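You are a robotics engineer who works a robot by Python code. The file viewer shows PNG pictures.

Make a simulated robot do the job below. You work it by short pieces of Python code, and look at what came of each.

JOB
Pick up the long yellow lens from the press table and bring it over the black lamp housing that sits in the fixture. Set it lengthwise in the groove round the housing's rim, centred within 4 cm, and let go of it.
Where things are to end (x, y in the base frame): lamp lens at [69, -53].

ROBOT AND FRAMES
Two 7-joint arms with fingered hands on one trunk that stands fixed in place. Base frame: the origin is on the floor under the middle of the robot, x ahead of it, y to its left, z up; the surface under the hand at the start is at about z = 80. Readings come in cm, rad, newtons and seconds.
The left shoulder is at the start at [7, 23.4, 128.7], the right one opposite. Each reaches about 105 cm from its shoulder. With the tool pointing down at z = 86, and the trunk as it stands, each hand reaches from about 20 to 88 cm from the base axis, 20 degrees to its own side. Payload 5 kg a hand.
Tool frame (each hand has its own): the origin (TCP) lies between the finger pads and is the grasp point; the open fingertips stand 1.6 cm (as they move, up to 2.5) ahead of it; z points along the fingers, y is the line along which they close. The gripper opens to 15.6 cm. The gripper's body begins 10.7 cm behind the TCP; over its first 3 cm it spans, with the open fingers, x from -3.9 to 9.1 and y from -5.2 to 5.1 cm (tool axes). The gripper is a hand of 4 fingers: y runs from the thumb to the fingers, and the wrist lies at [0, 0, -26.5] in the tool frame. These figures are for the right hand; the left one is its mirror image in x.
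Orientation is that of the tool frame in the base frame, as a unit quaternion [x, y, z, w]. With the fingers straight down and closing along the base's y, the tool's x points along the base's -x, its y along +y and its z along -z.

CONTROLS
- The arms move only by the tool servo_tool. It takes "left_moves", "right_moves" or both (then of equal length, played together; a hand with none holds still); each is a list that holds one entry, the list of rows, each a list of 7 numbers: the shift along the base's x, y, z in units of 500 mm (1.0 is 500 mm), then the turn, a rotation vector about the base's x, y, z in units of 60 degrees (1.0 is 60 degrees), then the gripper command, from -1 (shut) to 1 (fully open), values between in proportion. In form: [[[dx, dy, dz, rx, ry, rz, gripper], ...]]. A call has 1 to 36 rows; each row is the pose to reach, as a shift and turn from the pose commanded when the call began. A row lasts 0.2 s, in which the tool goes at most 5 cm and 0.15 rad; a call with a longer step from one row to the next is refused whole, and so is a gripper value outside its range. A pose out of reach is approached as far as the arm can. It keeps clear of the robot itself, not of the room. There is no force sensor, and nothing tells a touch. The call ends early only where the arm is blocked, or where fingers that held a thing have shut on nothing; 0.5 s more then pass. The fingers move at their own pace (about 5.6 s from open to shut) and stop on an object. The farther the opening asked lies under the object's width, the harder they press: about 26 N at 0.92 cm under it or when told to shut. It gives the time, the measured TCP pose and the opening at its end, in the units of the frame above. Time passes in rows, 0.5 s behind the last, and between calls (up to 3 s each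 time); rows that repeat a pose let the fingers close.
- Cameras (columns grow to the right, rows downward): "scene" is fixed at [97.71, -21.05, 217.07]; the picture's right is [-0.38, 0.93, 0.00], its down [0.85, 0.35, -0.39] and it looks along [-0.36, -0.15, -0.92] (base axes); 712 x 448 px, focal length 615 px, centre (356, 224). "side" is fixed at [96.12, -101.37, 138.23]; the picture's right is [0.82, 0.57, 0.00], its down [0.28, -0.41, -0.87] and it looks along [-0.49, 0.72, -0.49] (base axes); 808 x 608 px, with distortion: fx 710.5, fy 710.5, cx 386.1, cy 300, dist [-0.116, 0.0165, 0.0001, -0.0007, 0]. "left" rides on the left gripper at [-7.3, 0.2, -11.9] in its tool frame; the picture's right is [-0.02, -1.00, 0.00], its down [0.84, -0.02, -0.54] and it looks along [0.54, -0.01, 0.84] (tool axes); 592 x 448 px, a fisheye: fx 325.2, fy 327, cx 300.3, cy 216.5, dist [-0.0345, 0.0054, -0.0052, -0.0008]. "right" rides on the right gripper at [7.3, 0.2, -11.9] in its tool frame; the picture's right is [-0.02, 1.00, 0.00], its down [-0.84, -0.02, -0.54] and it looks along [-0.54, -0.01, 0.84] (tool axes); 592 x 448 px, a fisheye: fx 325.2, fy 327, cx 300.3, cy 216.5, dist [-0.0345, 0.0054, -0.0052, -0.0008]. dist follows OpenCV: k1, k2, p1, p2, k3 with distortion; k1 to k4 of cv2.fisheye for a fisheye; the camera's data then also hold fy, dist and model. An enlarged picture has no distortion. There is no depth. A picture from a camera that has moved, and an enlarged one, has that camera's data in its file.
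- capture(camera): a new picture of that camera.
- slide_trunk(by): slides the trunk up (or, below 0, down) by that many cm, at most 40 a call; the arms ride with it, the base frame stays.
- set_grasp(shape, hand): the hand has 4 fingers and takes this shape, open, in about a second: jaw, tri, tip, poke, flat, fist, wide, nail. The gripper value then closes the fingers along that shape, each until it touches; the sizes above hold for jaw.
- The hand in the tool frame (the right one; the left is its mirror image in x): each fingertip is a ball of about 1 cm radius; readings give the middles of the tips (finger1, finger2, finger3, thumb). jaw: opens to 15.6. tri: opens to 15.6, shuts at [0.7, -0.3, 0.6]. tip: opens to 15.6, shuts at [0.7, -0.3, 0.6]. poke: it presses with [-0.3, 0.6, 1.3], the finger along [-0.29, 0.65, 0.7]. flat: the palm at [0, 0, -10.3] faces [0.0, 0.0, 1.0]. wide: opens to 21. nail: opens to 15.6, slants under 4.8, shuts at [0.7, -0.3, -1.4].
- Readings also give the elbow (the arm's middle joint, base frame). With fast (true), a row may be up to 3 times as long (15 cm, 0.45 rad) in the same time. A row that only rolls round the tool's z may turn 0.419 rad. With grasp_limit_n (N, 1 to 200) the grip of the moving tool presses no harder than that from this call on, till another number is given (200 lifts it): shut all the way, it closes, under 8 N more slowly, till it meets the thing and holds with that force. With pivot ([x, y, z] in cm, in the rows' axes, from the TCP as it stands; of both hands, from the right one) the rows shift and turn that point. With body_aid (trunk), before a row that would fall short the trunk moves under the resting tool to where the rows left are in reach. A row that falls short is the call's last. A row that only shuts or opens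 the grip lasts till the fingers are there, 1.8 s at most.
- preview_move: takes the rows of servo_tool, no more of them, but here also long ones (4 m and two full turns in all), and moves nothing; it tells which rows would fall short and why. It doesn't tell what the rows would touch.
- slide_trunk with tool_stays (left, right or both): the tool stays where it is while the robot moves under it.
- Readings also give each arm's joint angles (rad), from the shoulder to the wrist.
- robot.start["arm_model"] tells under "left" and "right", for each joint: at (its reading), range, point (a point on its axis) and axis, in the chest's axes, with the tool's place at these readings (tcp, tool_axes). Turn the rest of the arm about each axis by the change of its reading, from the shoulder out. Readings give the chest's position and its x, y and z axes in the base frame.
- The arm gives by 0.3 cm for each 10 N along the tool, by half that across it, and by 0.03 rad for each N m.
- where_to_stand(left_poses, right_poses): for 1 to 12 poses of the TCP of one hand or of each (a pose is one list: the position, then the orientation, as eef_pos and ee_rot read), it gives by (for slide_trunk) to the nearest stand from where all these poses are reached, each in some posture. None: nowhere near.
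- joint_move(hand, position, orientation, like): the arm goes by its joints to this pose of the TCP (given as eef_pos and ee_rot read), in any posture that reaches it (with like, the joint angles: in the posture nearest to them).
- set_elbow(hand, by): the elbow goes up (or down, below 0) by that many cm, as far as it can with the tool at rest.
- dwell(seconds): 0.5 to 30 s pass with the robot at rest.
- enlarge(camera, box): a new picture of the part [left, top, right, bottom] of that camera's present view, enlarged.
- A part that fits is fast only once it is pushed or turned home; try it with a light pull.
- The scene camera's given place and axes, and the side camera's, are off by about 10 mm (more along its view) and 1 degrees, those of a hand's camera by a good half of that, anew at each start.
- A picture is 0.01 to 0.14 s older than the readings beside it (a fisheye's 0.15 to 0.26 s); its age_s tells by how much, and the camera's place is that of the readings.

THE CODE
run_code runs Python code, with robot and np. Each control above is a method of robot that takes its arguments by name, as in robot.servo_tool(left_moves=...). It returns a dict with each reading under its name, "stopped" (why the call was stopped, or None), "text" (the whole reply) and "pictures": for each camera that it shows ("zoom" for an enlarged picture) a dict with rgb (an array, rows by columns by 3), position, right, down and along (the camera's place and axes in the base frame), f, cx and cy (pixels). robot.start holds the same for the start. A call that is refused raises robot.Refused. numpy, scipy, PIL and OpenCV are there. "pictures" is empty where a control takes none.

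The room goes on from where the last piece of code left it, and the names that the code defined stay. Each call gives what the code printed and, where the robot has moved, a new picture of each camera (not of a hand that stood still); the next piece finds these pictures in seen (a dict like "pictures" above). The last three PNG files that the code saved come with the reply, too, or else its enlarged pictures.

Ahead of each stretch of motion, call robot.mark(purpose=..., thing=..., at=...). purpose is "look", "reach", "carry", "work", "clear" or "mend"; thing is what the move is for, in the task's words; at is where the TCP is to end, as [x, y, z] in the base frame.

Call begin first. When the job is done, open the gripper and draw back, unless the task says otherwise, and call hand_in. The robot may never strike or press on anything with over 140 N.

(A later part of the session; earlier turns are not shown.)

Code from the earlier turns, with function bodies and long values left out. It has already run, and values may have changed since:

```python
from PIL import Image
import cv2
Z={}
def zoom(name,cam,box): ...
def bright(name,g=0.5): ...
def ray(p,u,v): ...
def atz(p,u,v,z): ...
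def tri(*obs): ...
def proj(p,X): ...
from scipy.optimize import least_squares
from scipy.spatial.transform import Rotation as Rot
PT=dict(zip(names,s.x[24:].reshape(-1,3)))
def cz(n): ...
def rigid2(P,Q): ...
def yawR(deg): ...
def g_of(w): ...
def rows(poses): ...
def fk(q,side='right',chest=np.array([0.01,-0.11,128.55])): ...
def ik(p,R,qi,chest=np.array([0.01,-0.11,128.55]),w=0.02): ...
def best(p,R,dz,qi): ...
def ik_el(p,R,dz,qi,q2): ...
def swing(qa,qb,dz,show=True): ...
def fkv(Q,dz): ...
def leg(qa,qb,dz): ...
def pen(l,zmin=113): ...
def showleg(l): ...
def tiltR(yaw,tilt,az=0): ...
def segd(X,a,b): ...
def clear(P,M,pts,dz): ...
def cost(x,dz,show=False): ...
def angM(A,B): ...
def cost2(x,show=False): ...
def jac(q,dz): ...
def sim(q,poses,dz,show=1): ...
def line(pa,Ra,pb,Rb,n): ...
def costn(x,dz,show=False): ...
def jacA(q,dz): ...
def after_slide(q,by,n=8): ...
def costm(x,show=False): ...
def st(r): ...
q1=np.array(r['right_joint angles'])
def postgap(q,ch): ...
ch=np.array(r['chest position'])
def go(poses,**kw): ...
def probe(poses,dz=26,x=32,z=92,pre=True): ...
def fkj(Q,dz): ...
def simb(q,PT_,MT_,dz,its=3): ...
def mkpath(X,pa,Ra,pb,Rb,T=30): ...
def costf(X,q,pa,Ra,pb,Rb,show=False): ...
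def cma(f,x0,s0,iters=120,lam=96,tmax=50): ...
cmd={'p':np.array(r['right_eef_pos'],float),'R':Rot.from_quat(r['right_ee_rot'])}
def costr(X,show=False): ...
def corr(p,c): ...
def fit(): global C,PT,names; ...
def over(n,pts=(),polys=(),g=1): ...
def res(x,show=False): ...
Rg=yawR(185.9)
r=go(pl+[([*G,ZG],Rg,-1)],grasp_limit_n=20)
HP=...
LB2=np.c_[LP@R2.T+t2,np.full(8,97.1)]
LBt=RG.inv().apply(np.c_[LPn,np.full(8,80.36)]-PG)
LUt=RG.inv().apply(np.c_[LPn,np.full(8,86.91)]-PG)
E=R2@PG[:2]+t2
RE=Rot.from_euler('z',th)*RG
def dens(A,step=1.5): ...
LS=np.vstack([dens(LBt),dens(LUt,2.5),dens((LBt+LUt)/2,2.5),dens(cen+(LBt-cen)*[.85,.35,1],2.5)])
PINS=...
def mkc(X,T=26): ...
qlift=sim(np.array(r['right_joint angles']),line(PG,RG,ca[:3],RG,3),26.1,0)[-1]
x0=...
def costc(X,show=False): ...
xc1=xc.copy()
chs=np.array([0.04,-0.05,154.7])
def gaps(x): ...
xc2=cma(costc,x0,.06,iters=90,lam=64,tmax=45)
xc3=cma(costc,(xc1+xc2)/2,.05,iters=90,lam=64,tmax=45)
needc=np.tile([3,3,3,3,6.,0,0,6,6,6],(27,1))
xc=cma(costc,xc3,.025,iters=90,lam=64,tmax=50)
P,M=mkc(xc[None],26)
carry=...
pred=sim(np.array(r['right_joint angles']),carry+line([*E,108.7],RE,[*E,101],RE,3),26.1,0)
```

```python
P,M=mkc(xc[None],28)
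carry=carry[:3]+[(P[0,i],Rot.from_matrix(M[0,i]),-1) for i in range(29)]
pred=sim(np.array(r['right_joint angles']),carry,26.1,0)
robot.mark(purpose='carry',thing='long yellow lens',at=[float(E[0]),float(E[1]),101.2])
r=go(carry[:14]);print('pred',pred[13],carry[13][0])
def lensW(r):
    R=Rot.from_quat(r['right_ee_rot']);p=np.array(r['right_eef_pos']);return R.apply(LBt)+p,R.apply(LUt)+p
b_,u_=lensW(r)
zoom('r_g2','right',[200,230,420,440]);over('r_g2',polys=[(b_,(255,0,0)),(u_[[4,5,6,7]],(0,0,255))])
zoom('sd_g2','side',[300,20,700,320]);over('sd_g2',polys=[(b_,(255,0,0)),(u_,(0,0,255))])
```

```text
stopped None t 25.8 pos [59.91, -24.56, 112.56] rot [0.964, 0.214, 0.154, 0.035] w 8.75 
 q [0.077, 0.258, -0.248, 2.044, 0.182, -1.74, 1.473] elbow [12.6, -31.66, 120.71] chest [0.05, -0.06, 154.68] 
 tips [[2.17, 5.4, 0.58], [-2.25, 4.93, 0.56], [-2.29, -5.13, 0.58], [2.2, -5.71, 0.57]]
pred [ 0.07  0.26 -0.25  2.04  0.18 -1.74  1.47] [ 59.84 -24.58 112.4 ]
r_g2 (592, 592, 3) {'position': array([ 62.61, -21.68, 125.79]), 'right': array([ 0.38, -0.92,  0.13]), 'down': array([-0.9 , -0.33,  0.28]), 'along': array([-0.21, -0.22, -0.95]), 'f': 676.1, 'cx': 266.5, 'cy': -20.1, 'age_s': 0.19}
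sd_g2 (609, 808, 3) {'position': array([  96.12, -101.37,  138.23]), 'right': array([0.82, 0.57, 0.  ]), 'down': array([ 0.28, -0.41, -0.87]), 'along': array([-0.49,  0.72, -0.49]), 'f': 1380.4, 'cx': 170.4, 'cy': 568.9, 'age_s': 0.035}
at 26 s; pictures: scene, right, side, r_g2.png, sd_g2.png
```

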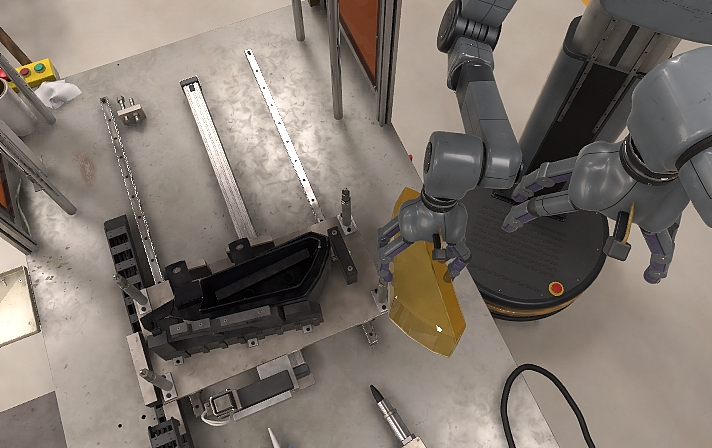

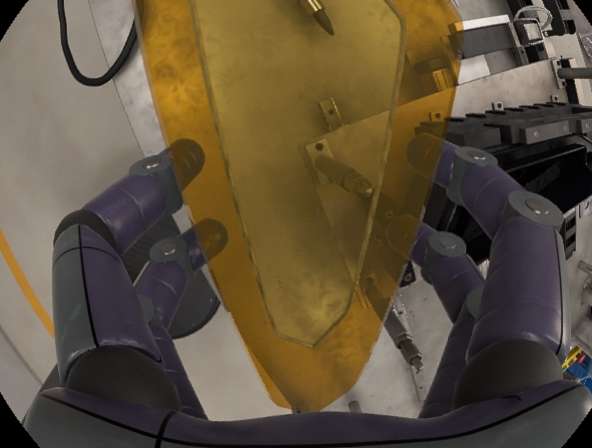

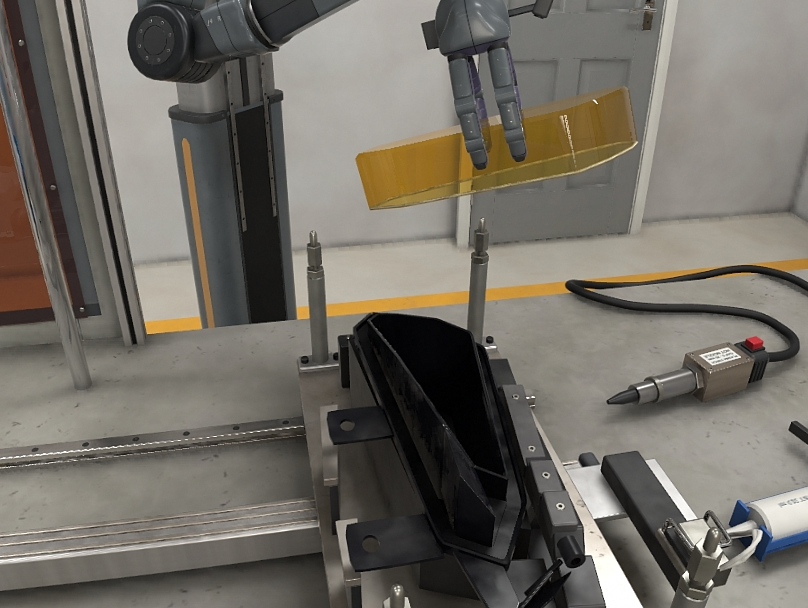

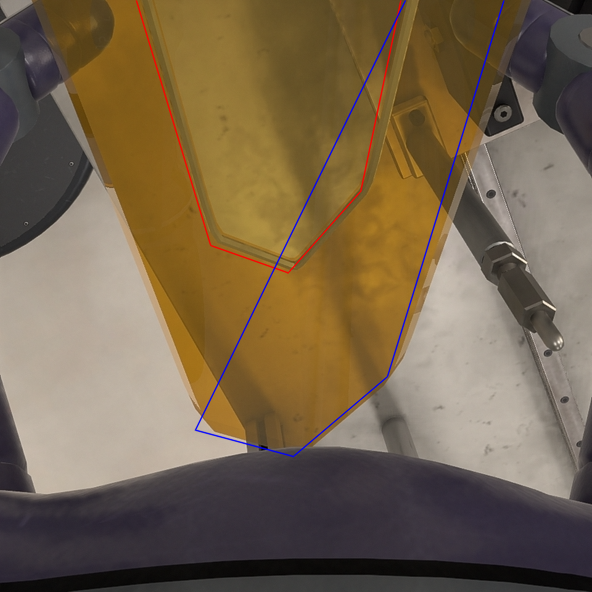

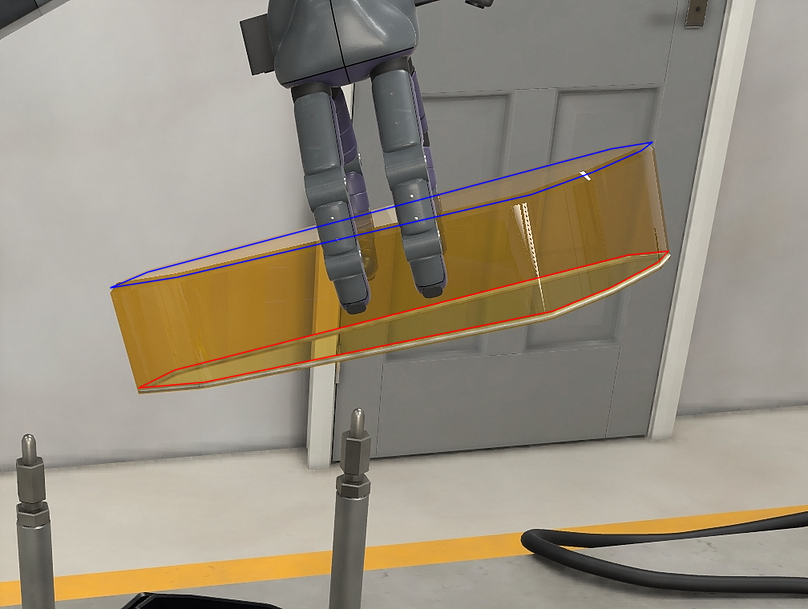

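```python
r=go(carry[14:]);print('pred',pred[-1],carry[-1][0],RE.as_quat())
print(postgap(np.array(r['right_joint angles']),chs))
b_,u_=lensW(r);print(b_)
zoom('r_p1','right',[170,0,440,400]);over('r_p1',g=.5)
zoom('sd_p1','side',[300,130,640,600]);over('sd_p1',g=.6)
zoom('sc_p1','scene',[130,190,360,340]);over('sc_p1',g=.5)
```

```text
stopped None t 29.9 pos [70.32, -53.66, 108.72] rot [0.412, 0.911, 0.004, 0.001] w 8.75 
 q [0.731, 0.698, -0.494, 1.065, 0.836, -1.604, -0.716] elbow [27.55, -44.66, 135.92] chest [0.06, -0.14, 154.65] 
 tips [[2.17, 5.4, 0.58], [-2.25, 4.93, 0.56], [-2.29, -5.13, 0.58], [2.2, -5.71, 0.57]]
pred [ 0.74  0.71 -0.52  1.07  0.85 -1.6  -0.72] [ 70.32 -53.64 108.7 ] [0.41 0.91 0.   0.  ]
(np.float64(6.08), array([ 1.  , -0.03,  0.  ]), np.float64(5.35), np.float64(6.8))
[[ 56.67 -47.55 104.66]
 [ 56.51 -44.79 104.67]
 [ 59.07 -43.79 104.67]
 [ 64.11 -43.46 104.68]
 [ 68.55 -44.22 104.67]
 [ 80.83 -60.99 104.63]
 [ 82.03 -66.39 104.62]
 [ 78.56 -67.02 104.62]]
r_p1 (592, 592, 3) {'position': array([ 65.59, -48.07, 120.48]), 'right': array([0.77, 0.64, 0.01]), 'down': array([ 0.54, -0.65,  0.54]), 'along': array([ 0.36, -0.41, -0.84]), 'f': 377.0, 'cx': 287.3, 'cy': 329.7, 'age_s': 0.201}
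sd_p1 (609, 808, 3) {'position': array([  96.12, -101.37,  138.23]), 'right': array([0.82, 0.57, 0.  ]), 'down': array([ 0.28, -0.41, -0.87]), 'along': array([-0.49,  0.72, -0.49]), 'f': 891.8, 'cx': 293.6, 'cy': 218.2, 'age_s': 0.046}
sc_p1 (448, 712, 3) {'position': array([ 97.71, -21.05, 217.07]), 'right': array([-0.38,  0.93,  0.  ]), 'down': array([ 0.85,  0.35, -0.39]), 'along': array([-0.36, -0.15, -0.92]), 'f': 1838.1, 'cx': 687.5, 'cy': 101.5, 'age_s': 0.048}
at 30 s; pictures: scene, right, side, r_p1.png, sd_p1.png, sc_p1.png
```

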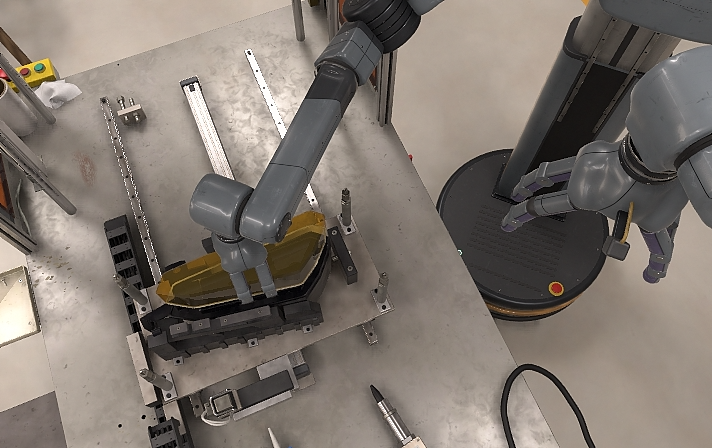

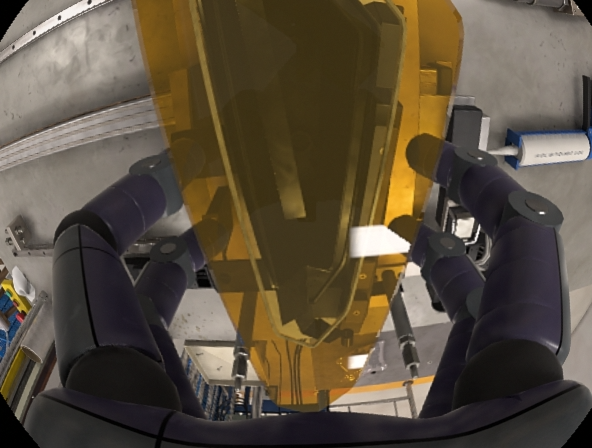

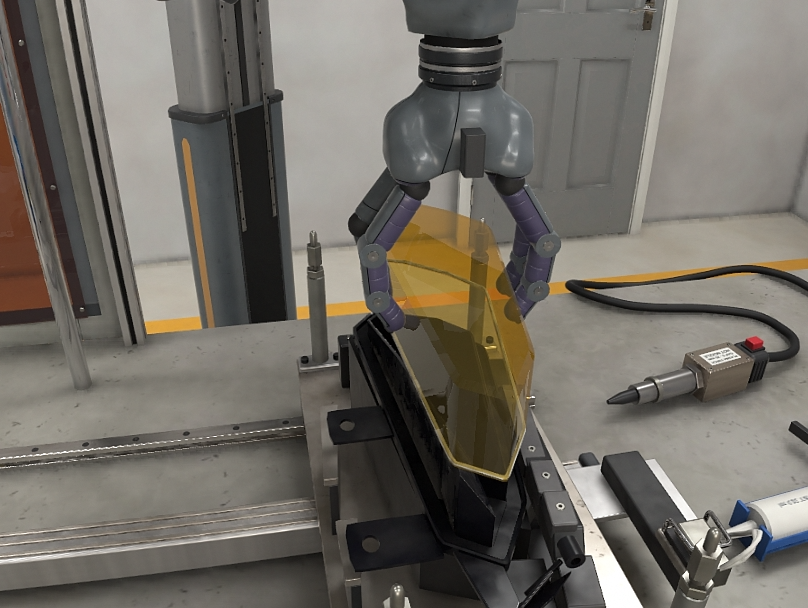

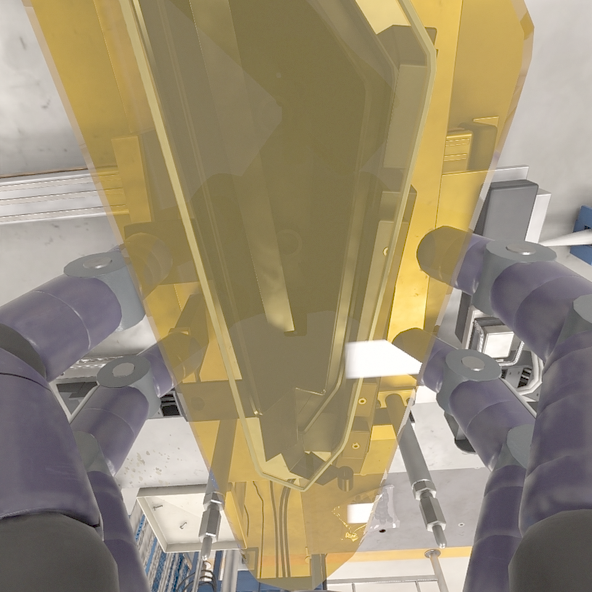

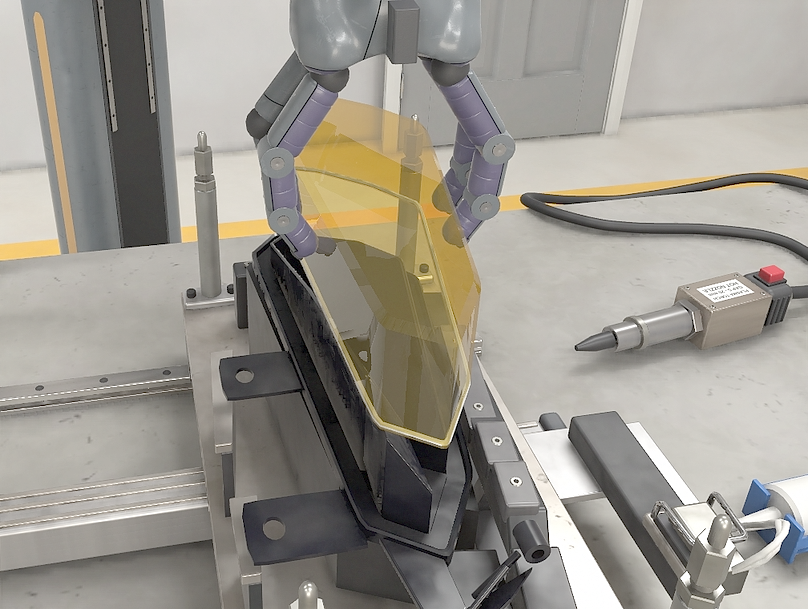

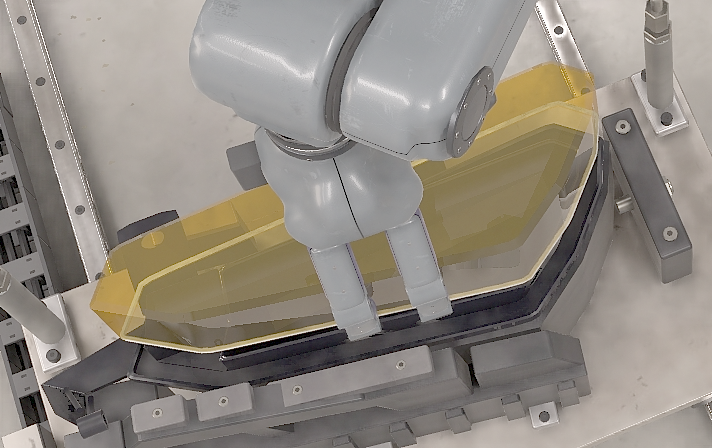

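```python
zoom('sc_p2','scene',[255,200,355,300]);over('sc_p2',g=.6)
zoom('sc_p3','scene',[140,250,260,325]);over('sc_p3',g=.6)
zoom('sd_p2','side',[370,245,550,495]);over('sd_p2',g=.7)
for n in('sc_p2','sc_p3','sd_p2'): print(n,proj(cz(n),b_).round().tolist())
```

```text
sc_p2 (448, 712, 3) {'position': array([ 97.71, -21.05, 217.07]), 'right': array([-0.38,  0.93,  0.  ]), 'down': array([ 0.85,  0.35, -0.39]), 'along': array([-0.36, -0.15, -0.92]), 'f': 2757.1, 'cx': 584.5, 'cy': 107.5, 'age_s': 0.048}
sc_p3 (448, 712, 3) {'position': array([ 97.71, -21.05, 217.07]), 'right': array([-0.38,  0.93,  0.  ]), 'down': array([ 0.85,  0.35, -0.39]), 'along': array([-0.36, -0.15, -0.92]), 'f': 3651.6, 'cx': 1281.6, 'cy': -152.8, 'age_s': 0.048}
sd_p2 (609, 808, 3) {'position': array([  96.12, -101.37,  138.23]), 'right': array([0.82, 0.57, 0.  ]), 'down': array([ 0.28, -0.41, -0.87]), 'along': array([-0.49,  0.72, -0.49]), 'f': 1708.2, 'cx': 223.1, 'cy': 133.0, 'age_s': 0.046}
sc_p2 [[379.0, 105.0], [438.0, 124.0], [435.0, 181.0], [395.0, 284.0], [336.0, 369.0], [-150.0, 481.0], [-277.0, 459.0], [-249.0, 381.0]]
sc_p3 [[1010.0, -156.0], [1087.0, -131.0], [1083.0, -55.0], [1030.0, 81.0], [952.0, 193.0], [309.0, 342.0], [141.0, 313.0], [178.0, 209.0]]
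sd_p2 [[167.0, 59.0], [202.0, 34.0], [264.0, 40.0], [370.0, 68.0], [456.0, 104.0], [559.0, 447.0], [514.0, 574.0], [389.0, 536.0]]
at 30 s; pictures: sc_p2.png, sc_p3.png, sd_p2.png
```

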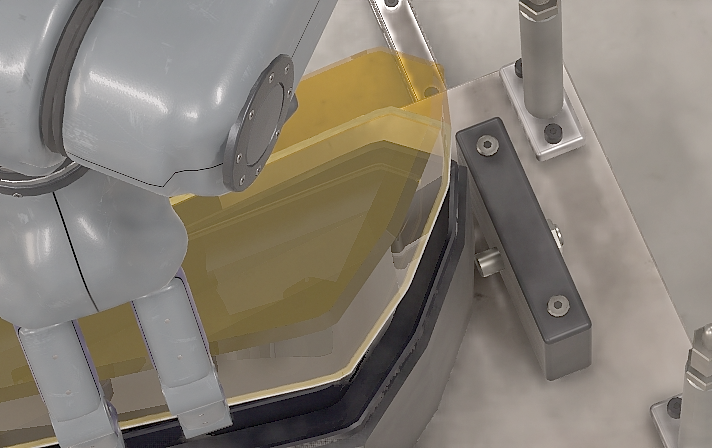

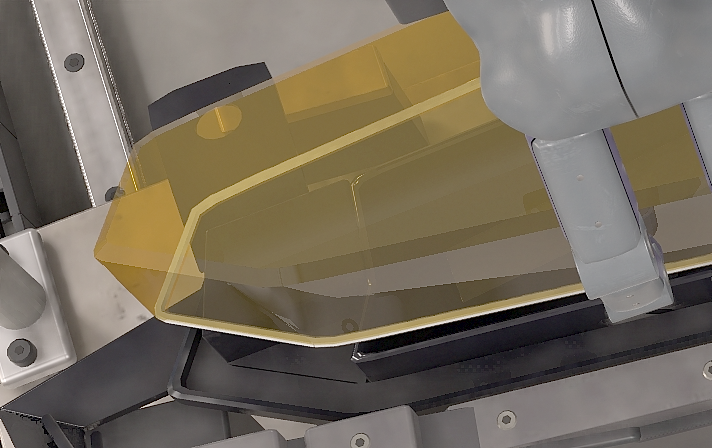

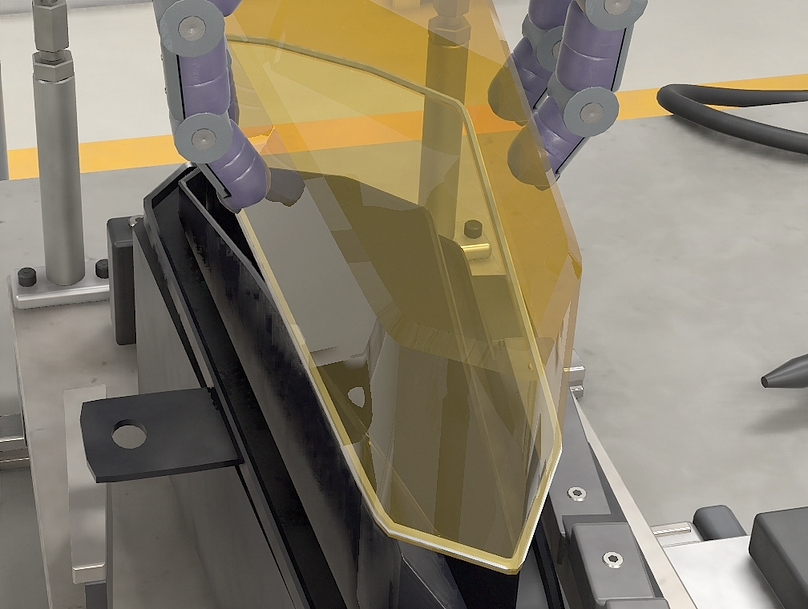

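```python
def fitlens(obs,b_,w=(.6,.6,.4,.01,.01,.03)):
    c=b_.mean(0);w=np.array(w)
    def T(x,A): return Rot.from_rotvec(x[3:]).apply(A-c)+c+x[:3]
    def f(x):
        B=T(x,b_);return np.r_[np.concatenate([proj(cz(n),B[i])[0]-[u,v] for n,i,u,v in obs])/2.5,x/w]
    s=least_squares(f,np.zeros(6));print('shift',s.x[:3],'deg',np.degrees(s.x[3:]),'\nres px',(s.fun[:-6]*2.5).reshape(-1,2).T.round(1));return T(s.x,b_)
obs=[('sc_p2',0,390,112),('sc_p2',1,447,131),('sc_p2',2,446,189),('sc_p2',3,405,292),('sc_p2',4,347,377),('sc_p3',5,322,344),('sc_p3',6,159,316),('sc_p3',7,196,215),('sd_p2',4,462,106),('sd_p2',5,558,447),('sd_p2',6,516,571),('sd_p2',7,389,533),('sd_p2',3,376,72),('sd_p2',2,272,44)]
Bm=fitlens(obs,b_);print(Bm)
for i in(2,3,4,5,6,7): print(i,tri(*[(cz(n),u,v) for n,j,u,v in obs if j==i]))
def edgegap(L,H):
    out=[]
    for i in range(8):
        j=(i+1)%8;d=H[j]-H[i];nrm=np.array([d[1],-d[0]])/np.linalg.norm(d);out+=[(L[i]-H[i])@nrm,(L[j]-H[i])@nrm]
    return np.array(out)
print('now',edgegap(Bm[:,:2],HP));print('aim',edgegap(LB2[:,:2],HP))
INN=np.array([PT['I0'],PT['I1'],PT['I4'],PT['I5'],tri((cz('sc_h2'),228,258),(cz('sd_h2'),468,293))[0],tri((cz('sc_h2'),231,168),(cz('sd_h2'),343,142))[0],tri((cz('sc_h2'),355,125),(cz('sd_h1'),443,483))[0]]);print(INN)
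def inner(L): return np.array([cv2.pointPolygonTest(L.astype(np.float32),tuple(map(float,p[:2])),True) for p in INN])
print('inner now',inner(Bm[:,:2]),'aim',inner(LB2[:,:2]))
print('floor',tri((cz('sc_h2'),250,279),(cz('sd_h2'),459,404)),tri((cz('sc_h2'),364,294),(cz('sd_h2'),507,238)))
zoom('l_p1','left',[420,10,590,130]);over('l_p1',polys=[(Bm,(255,0,0))],pts=[PT[k] for k in('S1','S2','cB','cA','P1','B1','H1')],g=.6)
```

```text
shift [-0.05  0.47 -0.34] deg [-0.03 -0.15 -0.4 ] 
res px [[ 1.3  2.4  0.3  0.8 -0.4  2.  -2.4 -2.3 -0.6  2.2 -2.2  2.  -0.3 -1. ]
 [ 0.4  0.4  0.1 -0.5 -1.7  2.3 -0.2 -2.5  1.2 -0.1  0.5  0.9 -1.1 -0.7]]
[[ 56.66 -47.   104.28]
 [ 56.51 -44.24 104.29]
 [ 59.08 -43.26 104.3 ]
 [ 64.12 -42.96 104.32]
 [ 68.56 -43.75 104.33]
 [ 80.72 -60.6  104.33]
 [ 81.88 -66.01 104.32]
 [ 78.41 -66.62 104.31]]
2 (array([ 59.11, -43.27, 104.29]), [0.03, 0.03])
3 (array([ 64.15, -42.99, 104.29]), [0.0, 0.0])
4 (array([ 68.59, -43.71, 104.36]), [0.03, 0.03])
5 (array([ 80.69, -60.69, 104.37]), [0.0, 0.0])
6 (array([ 81.88, -65.94, 104.3 ]), [0.03, 0.03])
7 (array([ 78.38, -66.55, 104.24]), [0.07, 0.07])
now [ 0.88  0.95 -0.12 -0.09 -0.17  0.24  0.31  0.3   0.35  0.39  0.67  0.9
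  1.    1.11  0.92  1.48]
aim [0.81 0.83 0.46 0.45 0.42 0.76 0.85 0.78 0.69 0.43 0.57 0.73 0.68 0.74
 0.85 0.97]
[[ 57.33 -47.64  98.85]
 [ 57.16 -45.7   98.69]
 [ 68.11 -45.21 100.01]
 [ 79.92 -61.11  99.56]
 [ 81.36 -65.8  100.42]
 [ 78.64 -66.3  103.34]
 [ 75.33 -62.63 103.48]]
inner now [-0.03  0.58  1.22  0.88  0.3   0.27  0.9 ] aim [0.46 0.67 0.89 0.9  0.62 0.47 1.04]
floor (array([ 81.37, -65.77,  97.28]), [0.02, 0.02]) (array([ 80.18, -61.23,  97.35]), [0.01, 0.01])
l_p1 (592, 592, 3) {'position': array([ 68.81,  -5.48, 160.95]), 'right': array([ 0.03, -1.  ,  0.  ]), 'down': array([-0.84, -0.02,  0.54]), 'along': array([-0.54, -0.01, -0.84]), 'f': 318.6, 'cx': -91.5, 'cy': 683.1, 'age_s': 0.234}
at 30 s; pictures: l_p1.png
```

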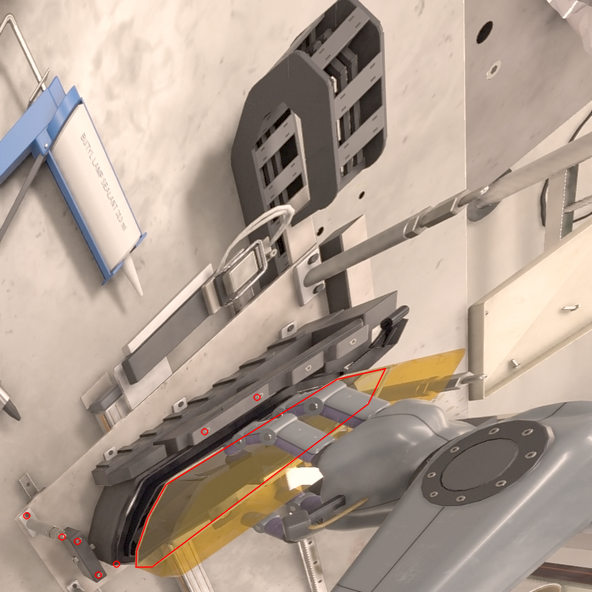

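```python
def offs(L,d):
    out=[]
    for i in range(8):
        a=L[i]-L[i-1];b=L[(i+1)%8]-L[i];na=np.array([-a[1],a[0]])/np.linalg.norm(a);nb=np.array([-b[1],b[0]])/np.linalg.norm(b)
        out.append(L[i]+d*(na+nb)/(1+na@nb))
    return np.array(out)
c2=Bm[:,:2].mean(0)
def T2(x,A): return (A-c2)@np.array([[np.cos(x[2]),np.sin(x[2])],[-np.sin(x[2]),np.cos(x[2])]])+c2+x[:2]
s=least_squares(lambda x:np.r_[edgegap(T2(x,Bm[:,:2]),HP)-x[3]],[0,0,0,.7]);xa=s.x;print(xa,np.degrees(xa[2]),s.fun)
AIM=T2(xa,Bm[:,:2]);print(AIM,inner(AIM))
def overbig(n,polys,g=.42,k=1.5):
    im=cv2.resize((((Z[n]['rgb']/255.)**g)*255).astype(np.uint8),None,fx=k,fy=k,interpolation=cv2.INTER_CUBIC)
    for X,col in polys:
        for u in proj(cz(n),dens(X,.6)): cv2.circle(im,tuple(np.round(u*k*16).astype(int).tolist()),22,col,-1,cv2.LINE_AA,4)
    Image.fromarray(im).save(n+'.png')
pol=[(np.c_[AIM,np.full(8,97.2)],(255,255,0)),(np.c_[offs(AIM,xa[3]),np.full(8,97.77)],(255,0,0))]
for n in('sc_h1','r_h1','sd_h2'): overbig(n,pol)
```

```text
[-0.03 -0.57  0.02  0.71] 0.9863827550902123 [-0.01  0.01 -0.17 -0.19 -0.18  0.14  0.26  0.18  0.11 -0.2  -0.07  0.07
 -0.09 -0.03  0.06  0.11]
[[ 56.54 -47.77]
 [ 56.34 -45.01]
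 [ 58.9  -43.99]
 [ 63.93 -43.61]
 [ 68.38 -44.32]
 [ 80.84 -60.96]
 [ 82.09 -66.35]
 [ 78.63 -67.01]] [0.61 0.77 0.76 0.82 0.58 0.55 1.14]
at 30 s; pictures: sc_h1.png, r_h1.png, sd_h2.png
```

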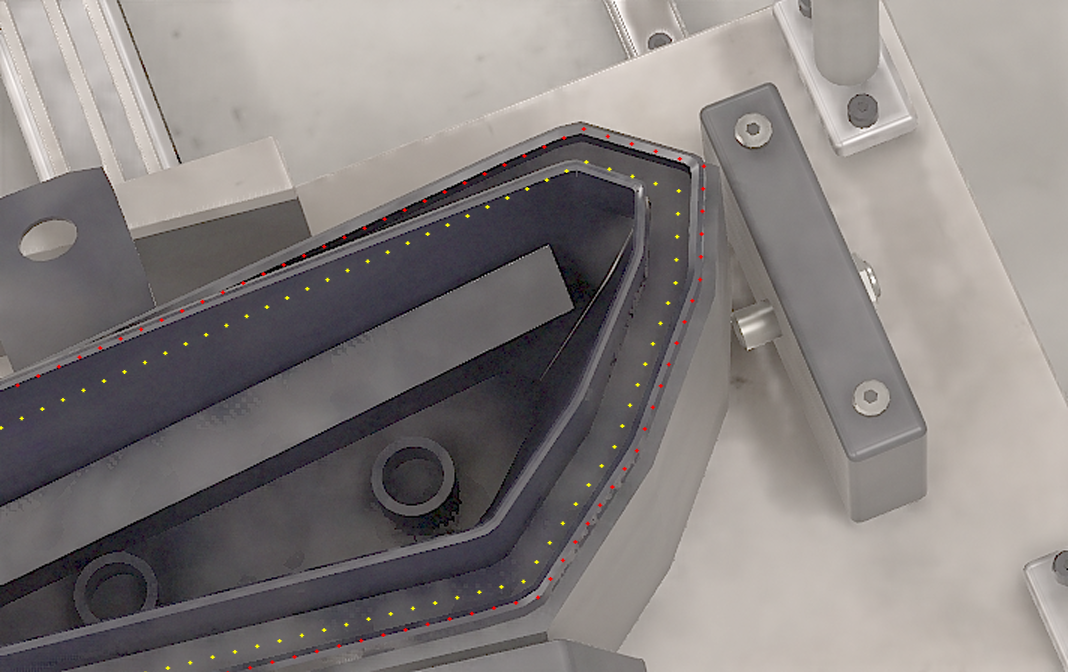

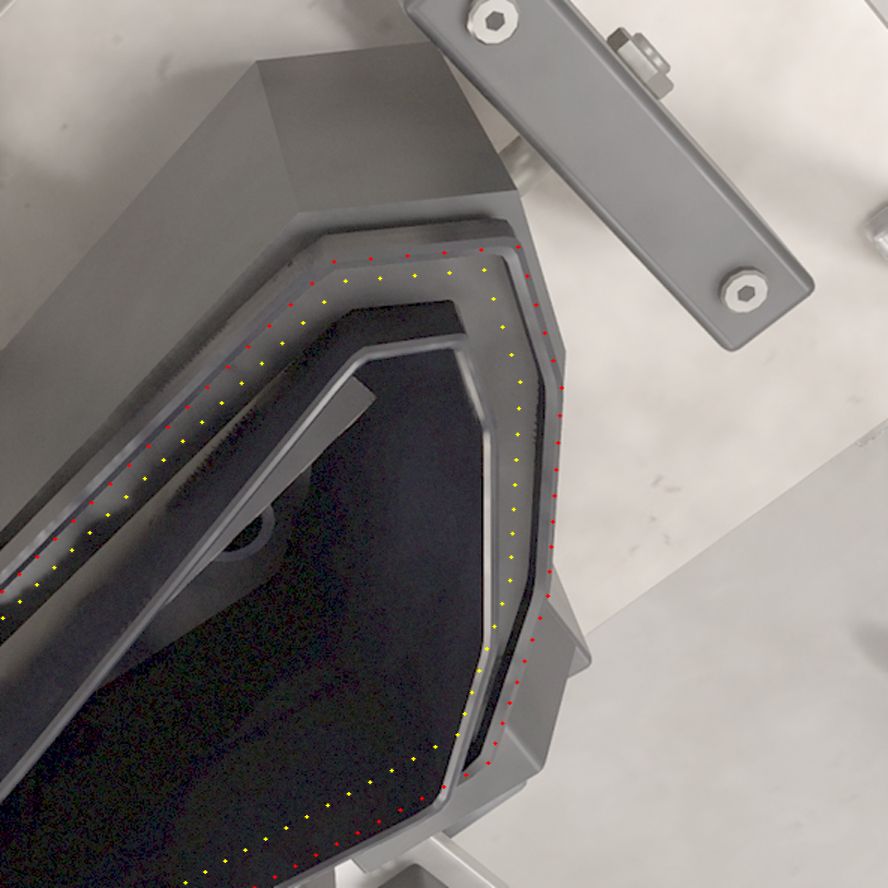

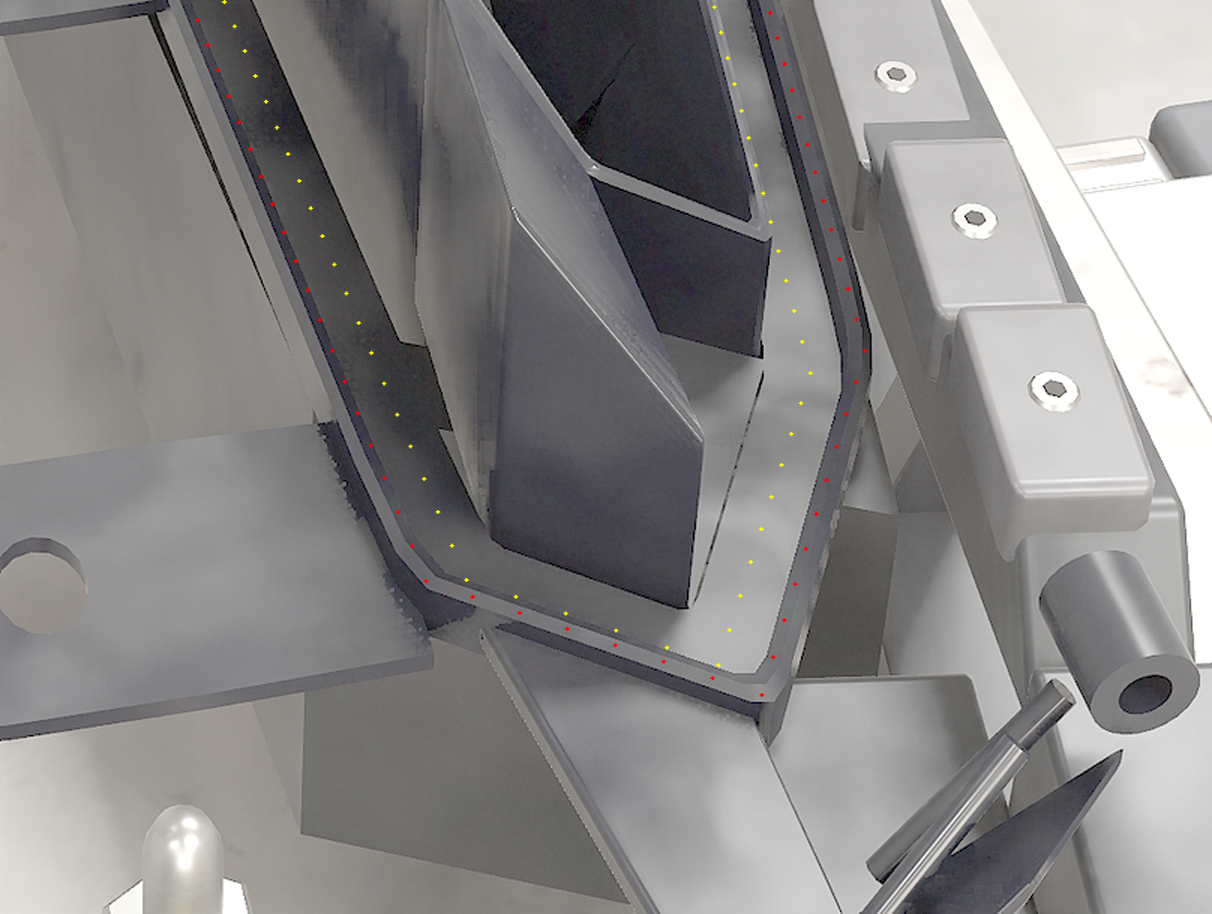

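```python
pm=np.array(r['right_eef_pos']);dxy=T2(xa,pm[None,:2])[0]-pm[:2]+[0,-.03];print(dxy)
Rm=Rot.from_quat(r['right_ee_rot']);LBt2=Rm.inv().apply(Bm-pm)
R1=Rot.from_euler('z',xa[2])*cmd['R'];p0=cmd['p'].copy();R0=cmd['R']
pl=[([*(p0[:2]+dxy*.7),p0[2]-.25],Rot.from_euler('z',xa[2]*.7)*R0,-1)]+[([*(p0[:2]+dxy),p0[2]-d],R1,-1) for d in(.6,1.2,2.1,3.1,4.1,5.0,5.6,5.9)]
r=go(pl);print(cmd['p'],R1.as_quat())
b_=Rot.from_quat(r['right_ee_rot']).apply(LBt2)+r['right_eef_pos'];print(b_,b_[:,:2]-AIM)
zoom('sc_p2','scene',[255,215,355,305]);over('sc_p2',g=.5)
zoom('sc_p3','scene',[150,255,270,330]);over('sc_p3',g=.5)
zoom('sd_p2','side',[340,290,550,580]);over('sd_p2',g=.55)
for n in('sc_p2','sc_p3','sd_p2'): print(n,proj(cz(n),b_).round().tolist())
```

```text
[-0.   -0.57]
stopped None t 32.1 pos [70.56, -54.11, 102.81] rot [0.404, 0.915, 0.004, 0.001] w 8.75 
 q [0.747, 0.639, -0.534, 0.901, 0.819, -1.484, -0.789] elbow [29.01, -42.88, 135.03] chest [0.05, 0.07, 154.59] 
 tips [[2.17, 5.4, 0.58], [-2.25, 4.93, 0.56], [-2.29, -5.13, 0.58], [2.2, -5.71, 0.57]]
[ 70.32 -54.2  102.8 ] [0.4  0.92 0.   0.  ]
[[ 56.78 -47.69  98.37]
 [ 56.58 -44.94  98.38]
 [ 59.14 -43.91  98.39]
 [ 64.17 -43.52  98.41]
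 [ 68.62 -44.24  98.42]
 [ 81.08 -60.87  98.42]
 [ 82.34 -66.25  98.41]
 [ 78.88 -66.92  98.4 ]] [[0.24 0.08]
 [0.24 0.08]
 [0.24 0.08]
 [0.24 0.08]
 [0.24 0.08]
 [0.25 0.09]
 [0.25 0.09]
 [0.25 0.09]]
sc_p2 (448, 712, 3) {'position': array([ 97.71, -21.05, 217.07]), 'right': array([-0.38,  0.93,  0.  ]), 'down': array([ 0.85,  0.35, -0.39]), 'along': array([-0.36, -0.15, -0.92]), 'f': 3063.5, 'cx': 609.9, 'cy': 44.8, 'age_s': 0.028}
sc_p3 (448, 712, 3) {'position': array([ 97.71, -21.05, 217.07]), 'right': array([-0.38,  0.93,  0.  ]), 'down': array([ 0.85,  0.35, -0.39]), 'along': array([-0.36, -0.15, -0.92]), 'f': 3651.6, 'cx': 1222.3, 'cy': -182.4, 'age_s': 0.028}
sd_p2 (609, 808, 3) {'position': array([  96.12, -101.37,  138.23]), 'right': array([0.82, 0.57, 0.  ]), 'down': array([ 0.28, -0.41, -0.87]), 'along': array([-0.49,  0.72, -0.49]), 'f': 1456.5, 'cx': 279.6, 'cy': 20.5, 'age_s': 0.026}
sc_p2 [[388.0, 103.0], [450.0, 122.0], [448.0, 184.0], [407.0, 294.0], [346.0, 384.0], [-168.0, 510.0], [-303.0, 487.0], [-275.0, 404.0]]
sc_p3 [[958.0, -113.0], [1032.0, -90.0], [1029.0, -17.0], [981.0, 114.0], [907.0, 222.0], [296.0, 372.0], [135.0, 345.0], [168.0, 245.0]]
sd_p2 [[234.0, 68.0], [262.0, 44.0], [313.0, 50.0], [400.0, 75.0], [471.0, 108.0], [558.0, 421.0], [523.0, 535.0], [423.0, 502.0]]
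at 32 s; pictures: scene, right, side, sc_p2.png, sc_p3.png, sd_p2.png
```

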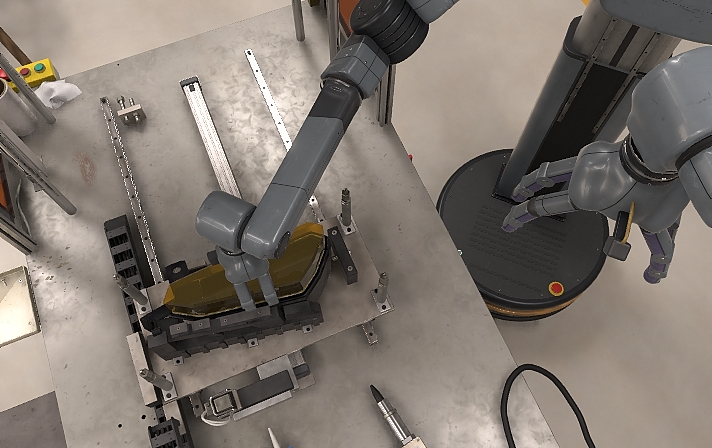

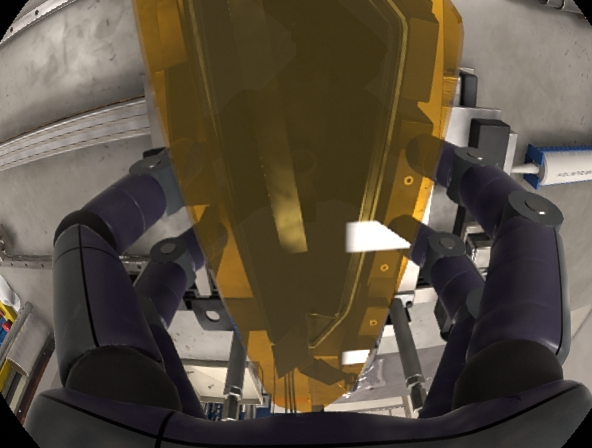

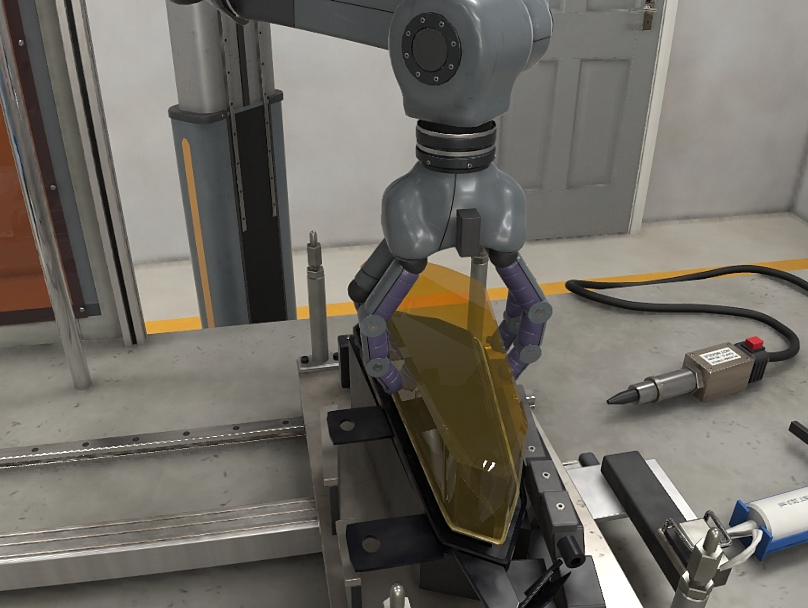

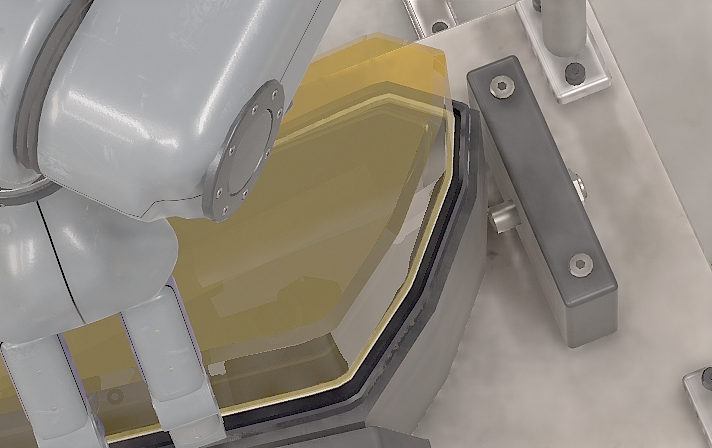

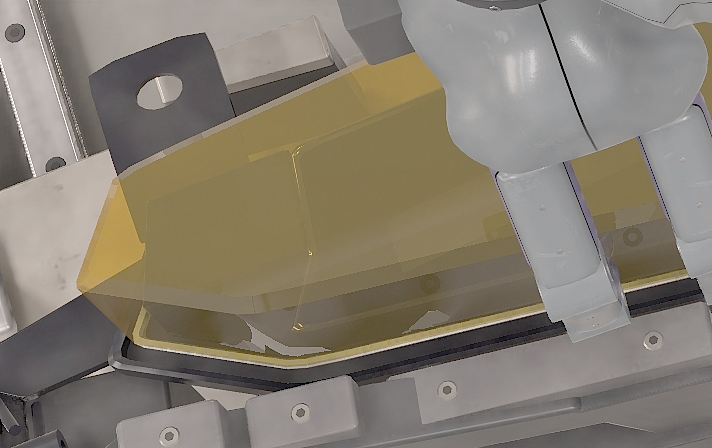

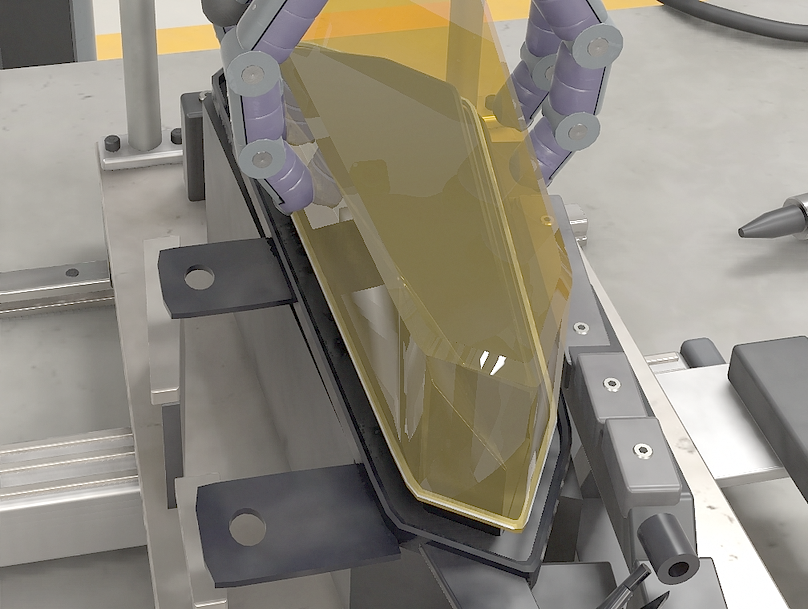

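```python
obs=[('sc_p2',0,388,101),('sc_p2',1,449,118),('sc_p2',2,447,181),('sc_p2',3,407,290),('sc_p2',4,347,380),('sc_p3',5,296,367),('sc_p3',6,135,341),('sd_p2',4,468,105),('sd_p2',5,554,418),('sd_p2',6,520,530),('sd_p2',7,419,497)]
Bm2=fitlens(obs,b_);err=(Bm2[:,:2]-AIM).mean(0);print(err,Bm2[:,2])
p0=cmd['p'].copy();xy=p0[:2]-np.clip(err,-.15,.15)*.7;dn=Bm2[:,2].mean()-97.28+.25;print(xy,dn)
r=go([([*xy,p0[2]-dn*u],R1,-1) for u in(.25,.5,.72,.88,1)]);print(cmd['p'])
b_=Rot.from_quat(r['right_ee_rot']).apply(LBt2)+r['right_eef_pos'];print(b_[:,2])
zoom('sc_p2','scene',[255,215,355,305]);over('sc_p2',g=.5)
zoom('sc_p3','scene',[150,255,270,330]);over('sc_p3',g=.5)
zoom('sd_p3','side',[365,435,585,600]);over('sd_p3',g=.5)
A3=np.c_[AIM,np.full(8,97.28)]
for n in('sc_p2','sc_p3','sd_p3'): print(n,proj(cz(n),A3).round().tolist())
```

```text
shift [-0.13 -0.04  0.1 ] deg [-0.05 -0.18  0.06] 
res px [[ 0.2  1.4  1.3  0.4 -0.8 -0.4 -0.7  0.7  1.1 -0.4  0.7]
 [-2.   0.3 -1.1 -0.1  0.5  0.1 -0.4  1.3 -0.7  0.3  1. ]]
[0.11 0.05] [98.43 98.43 98.45 98.48 98.51 98.56 98.56 98.54]
[ 70.24 -54.24] 1.4672705241003712
stopped None t 33.4 pos [70.32, -54.23, 101.63] rot [0.404, 0.915, 0.003, 0.002] w 8.75 
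 q [0.75, 0.627, -0.541, 0.864, 0.813, -1.457, -0.803] elbow [29.19, -42.77, 134.92] chest [-0.0, -0.01, 154.79] 
 tips [[2.17, 5.4, 0.58], [-2.25, 4.93, 0.56], [-2.29, -5.13, 0.58], [2.2, -5.71, 0.57]]
[ 70.24 -54.24 101.33]
[97.16 97.16 97.17 97.19 97.21 97.27 97.27 97.26]
sc_p2 (448, 712, 3) {'position': array([ 97.71, -21.05, 217.07]), 'right': array([-0.38,  0.93,  0.  ]), 'down': array([ 0.85,  0.35, -0.39]), 'along': array([-0.36, -0.15, -0.92]), 'f': 3063.5, 'cx': 609.9, 'cy': 44.8, 'age_s': 0.026}
sc_p3 (448, 712, 3) {'position': array([ 97.71, -21.05, 217.07]), 'right': array([-0.38,  0.93,  0.  ]), 'down': array([ 0.85,  0.35, -0.39]), 'along': array([-0.36, -0.15, -0.92]), 'f': 3651.6, 'cx': 1222.3, 'cy': -182.4, 'age_s': 0.026}
sd_p3 (609, 808, 3) {'position': array([  96.12, -101.37,  138.23]), 'right': array([0.82, 0.57, 0.  ]), 'down': array([ 0.28, -0.41, -0.87]), 'along': array([-0.49,  0.72, -0.49]), 'f': 2489.3, 'cx': 81.7, 'cy': -475.2, 'age_s': 0.024}
sc_p2 [[390.0, 107.0], [452.0, 126.0], [450.0, 188.0], [409.0, 297.0], [349.0, 387.0], [-160.0, 511.0], [-294.0, 488.0], [-266.0, 405.0]]
sc_p3 [[961.0, -108.0], [1034.0, -85.0], [1032.0, -12.0], [983.0, 118.0], [911.0, 225.0], [305.0, 373.0], [145.0, 346.0], [178.0, 247.0]]
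sd_p3 [[-3.0, -364.0], [45.0, -405.0], [132.0, -395.0], [278.0, -351.0], [398.0, -293.0], [540.0, 246.0], [479.0, 440.0], [311.0, 384.0]]
at 33 s; pictures: scene, right, side, sc_p2.png, sc_p3.png, sd_p3.png
```

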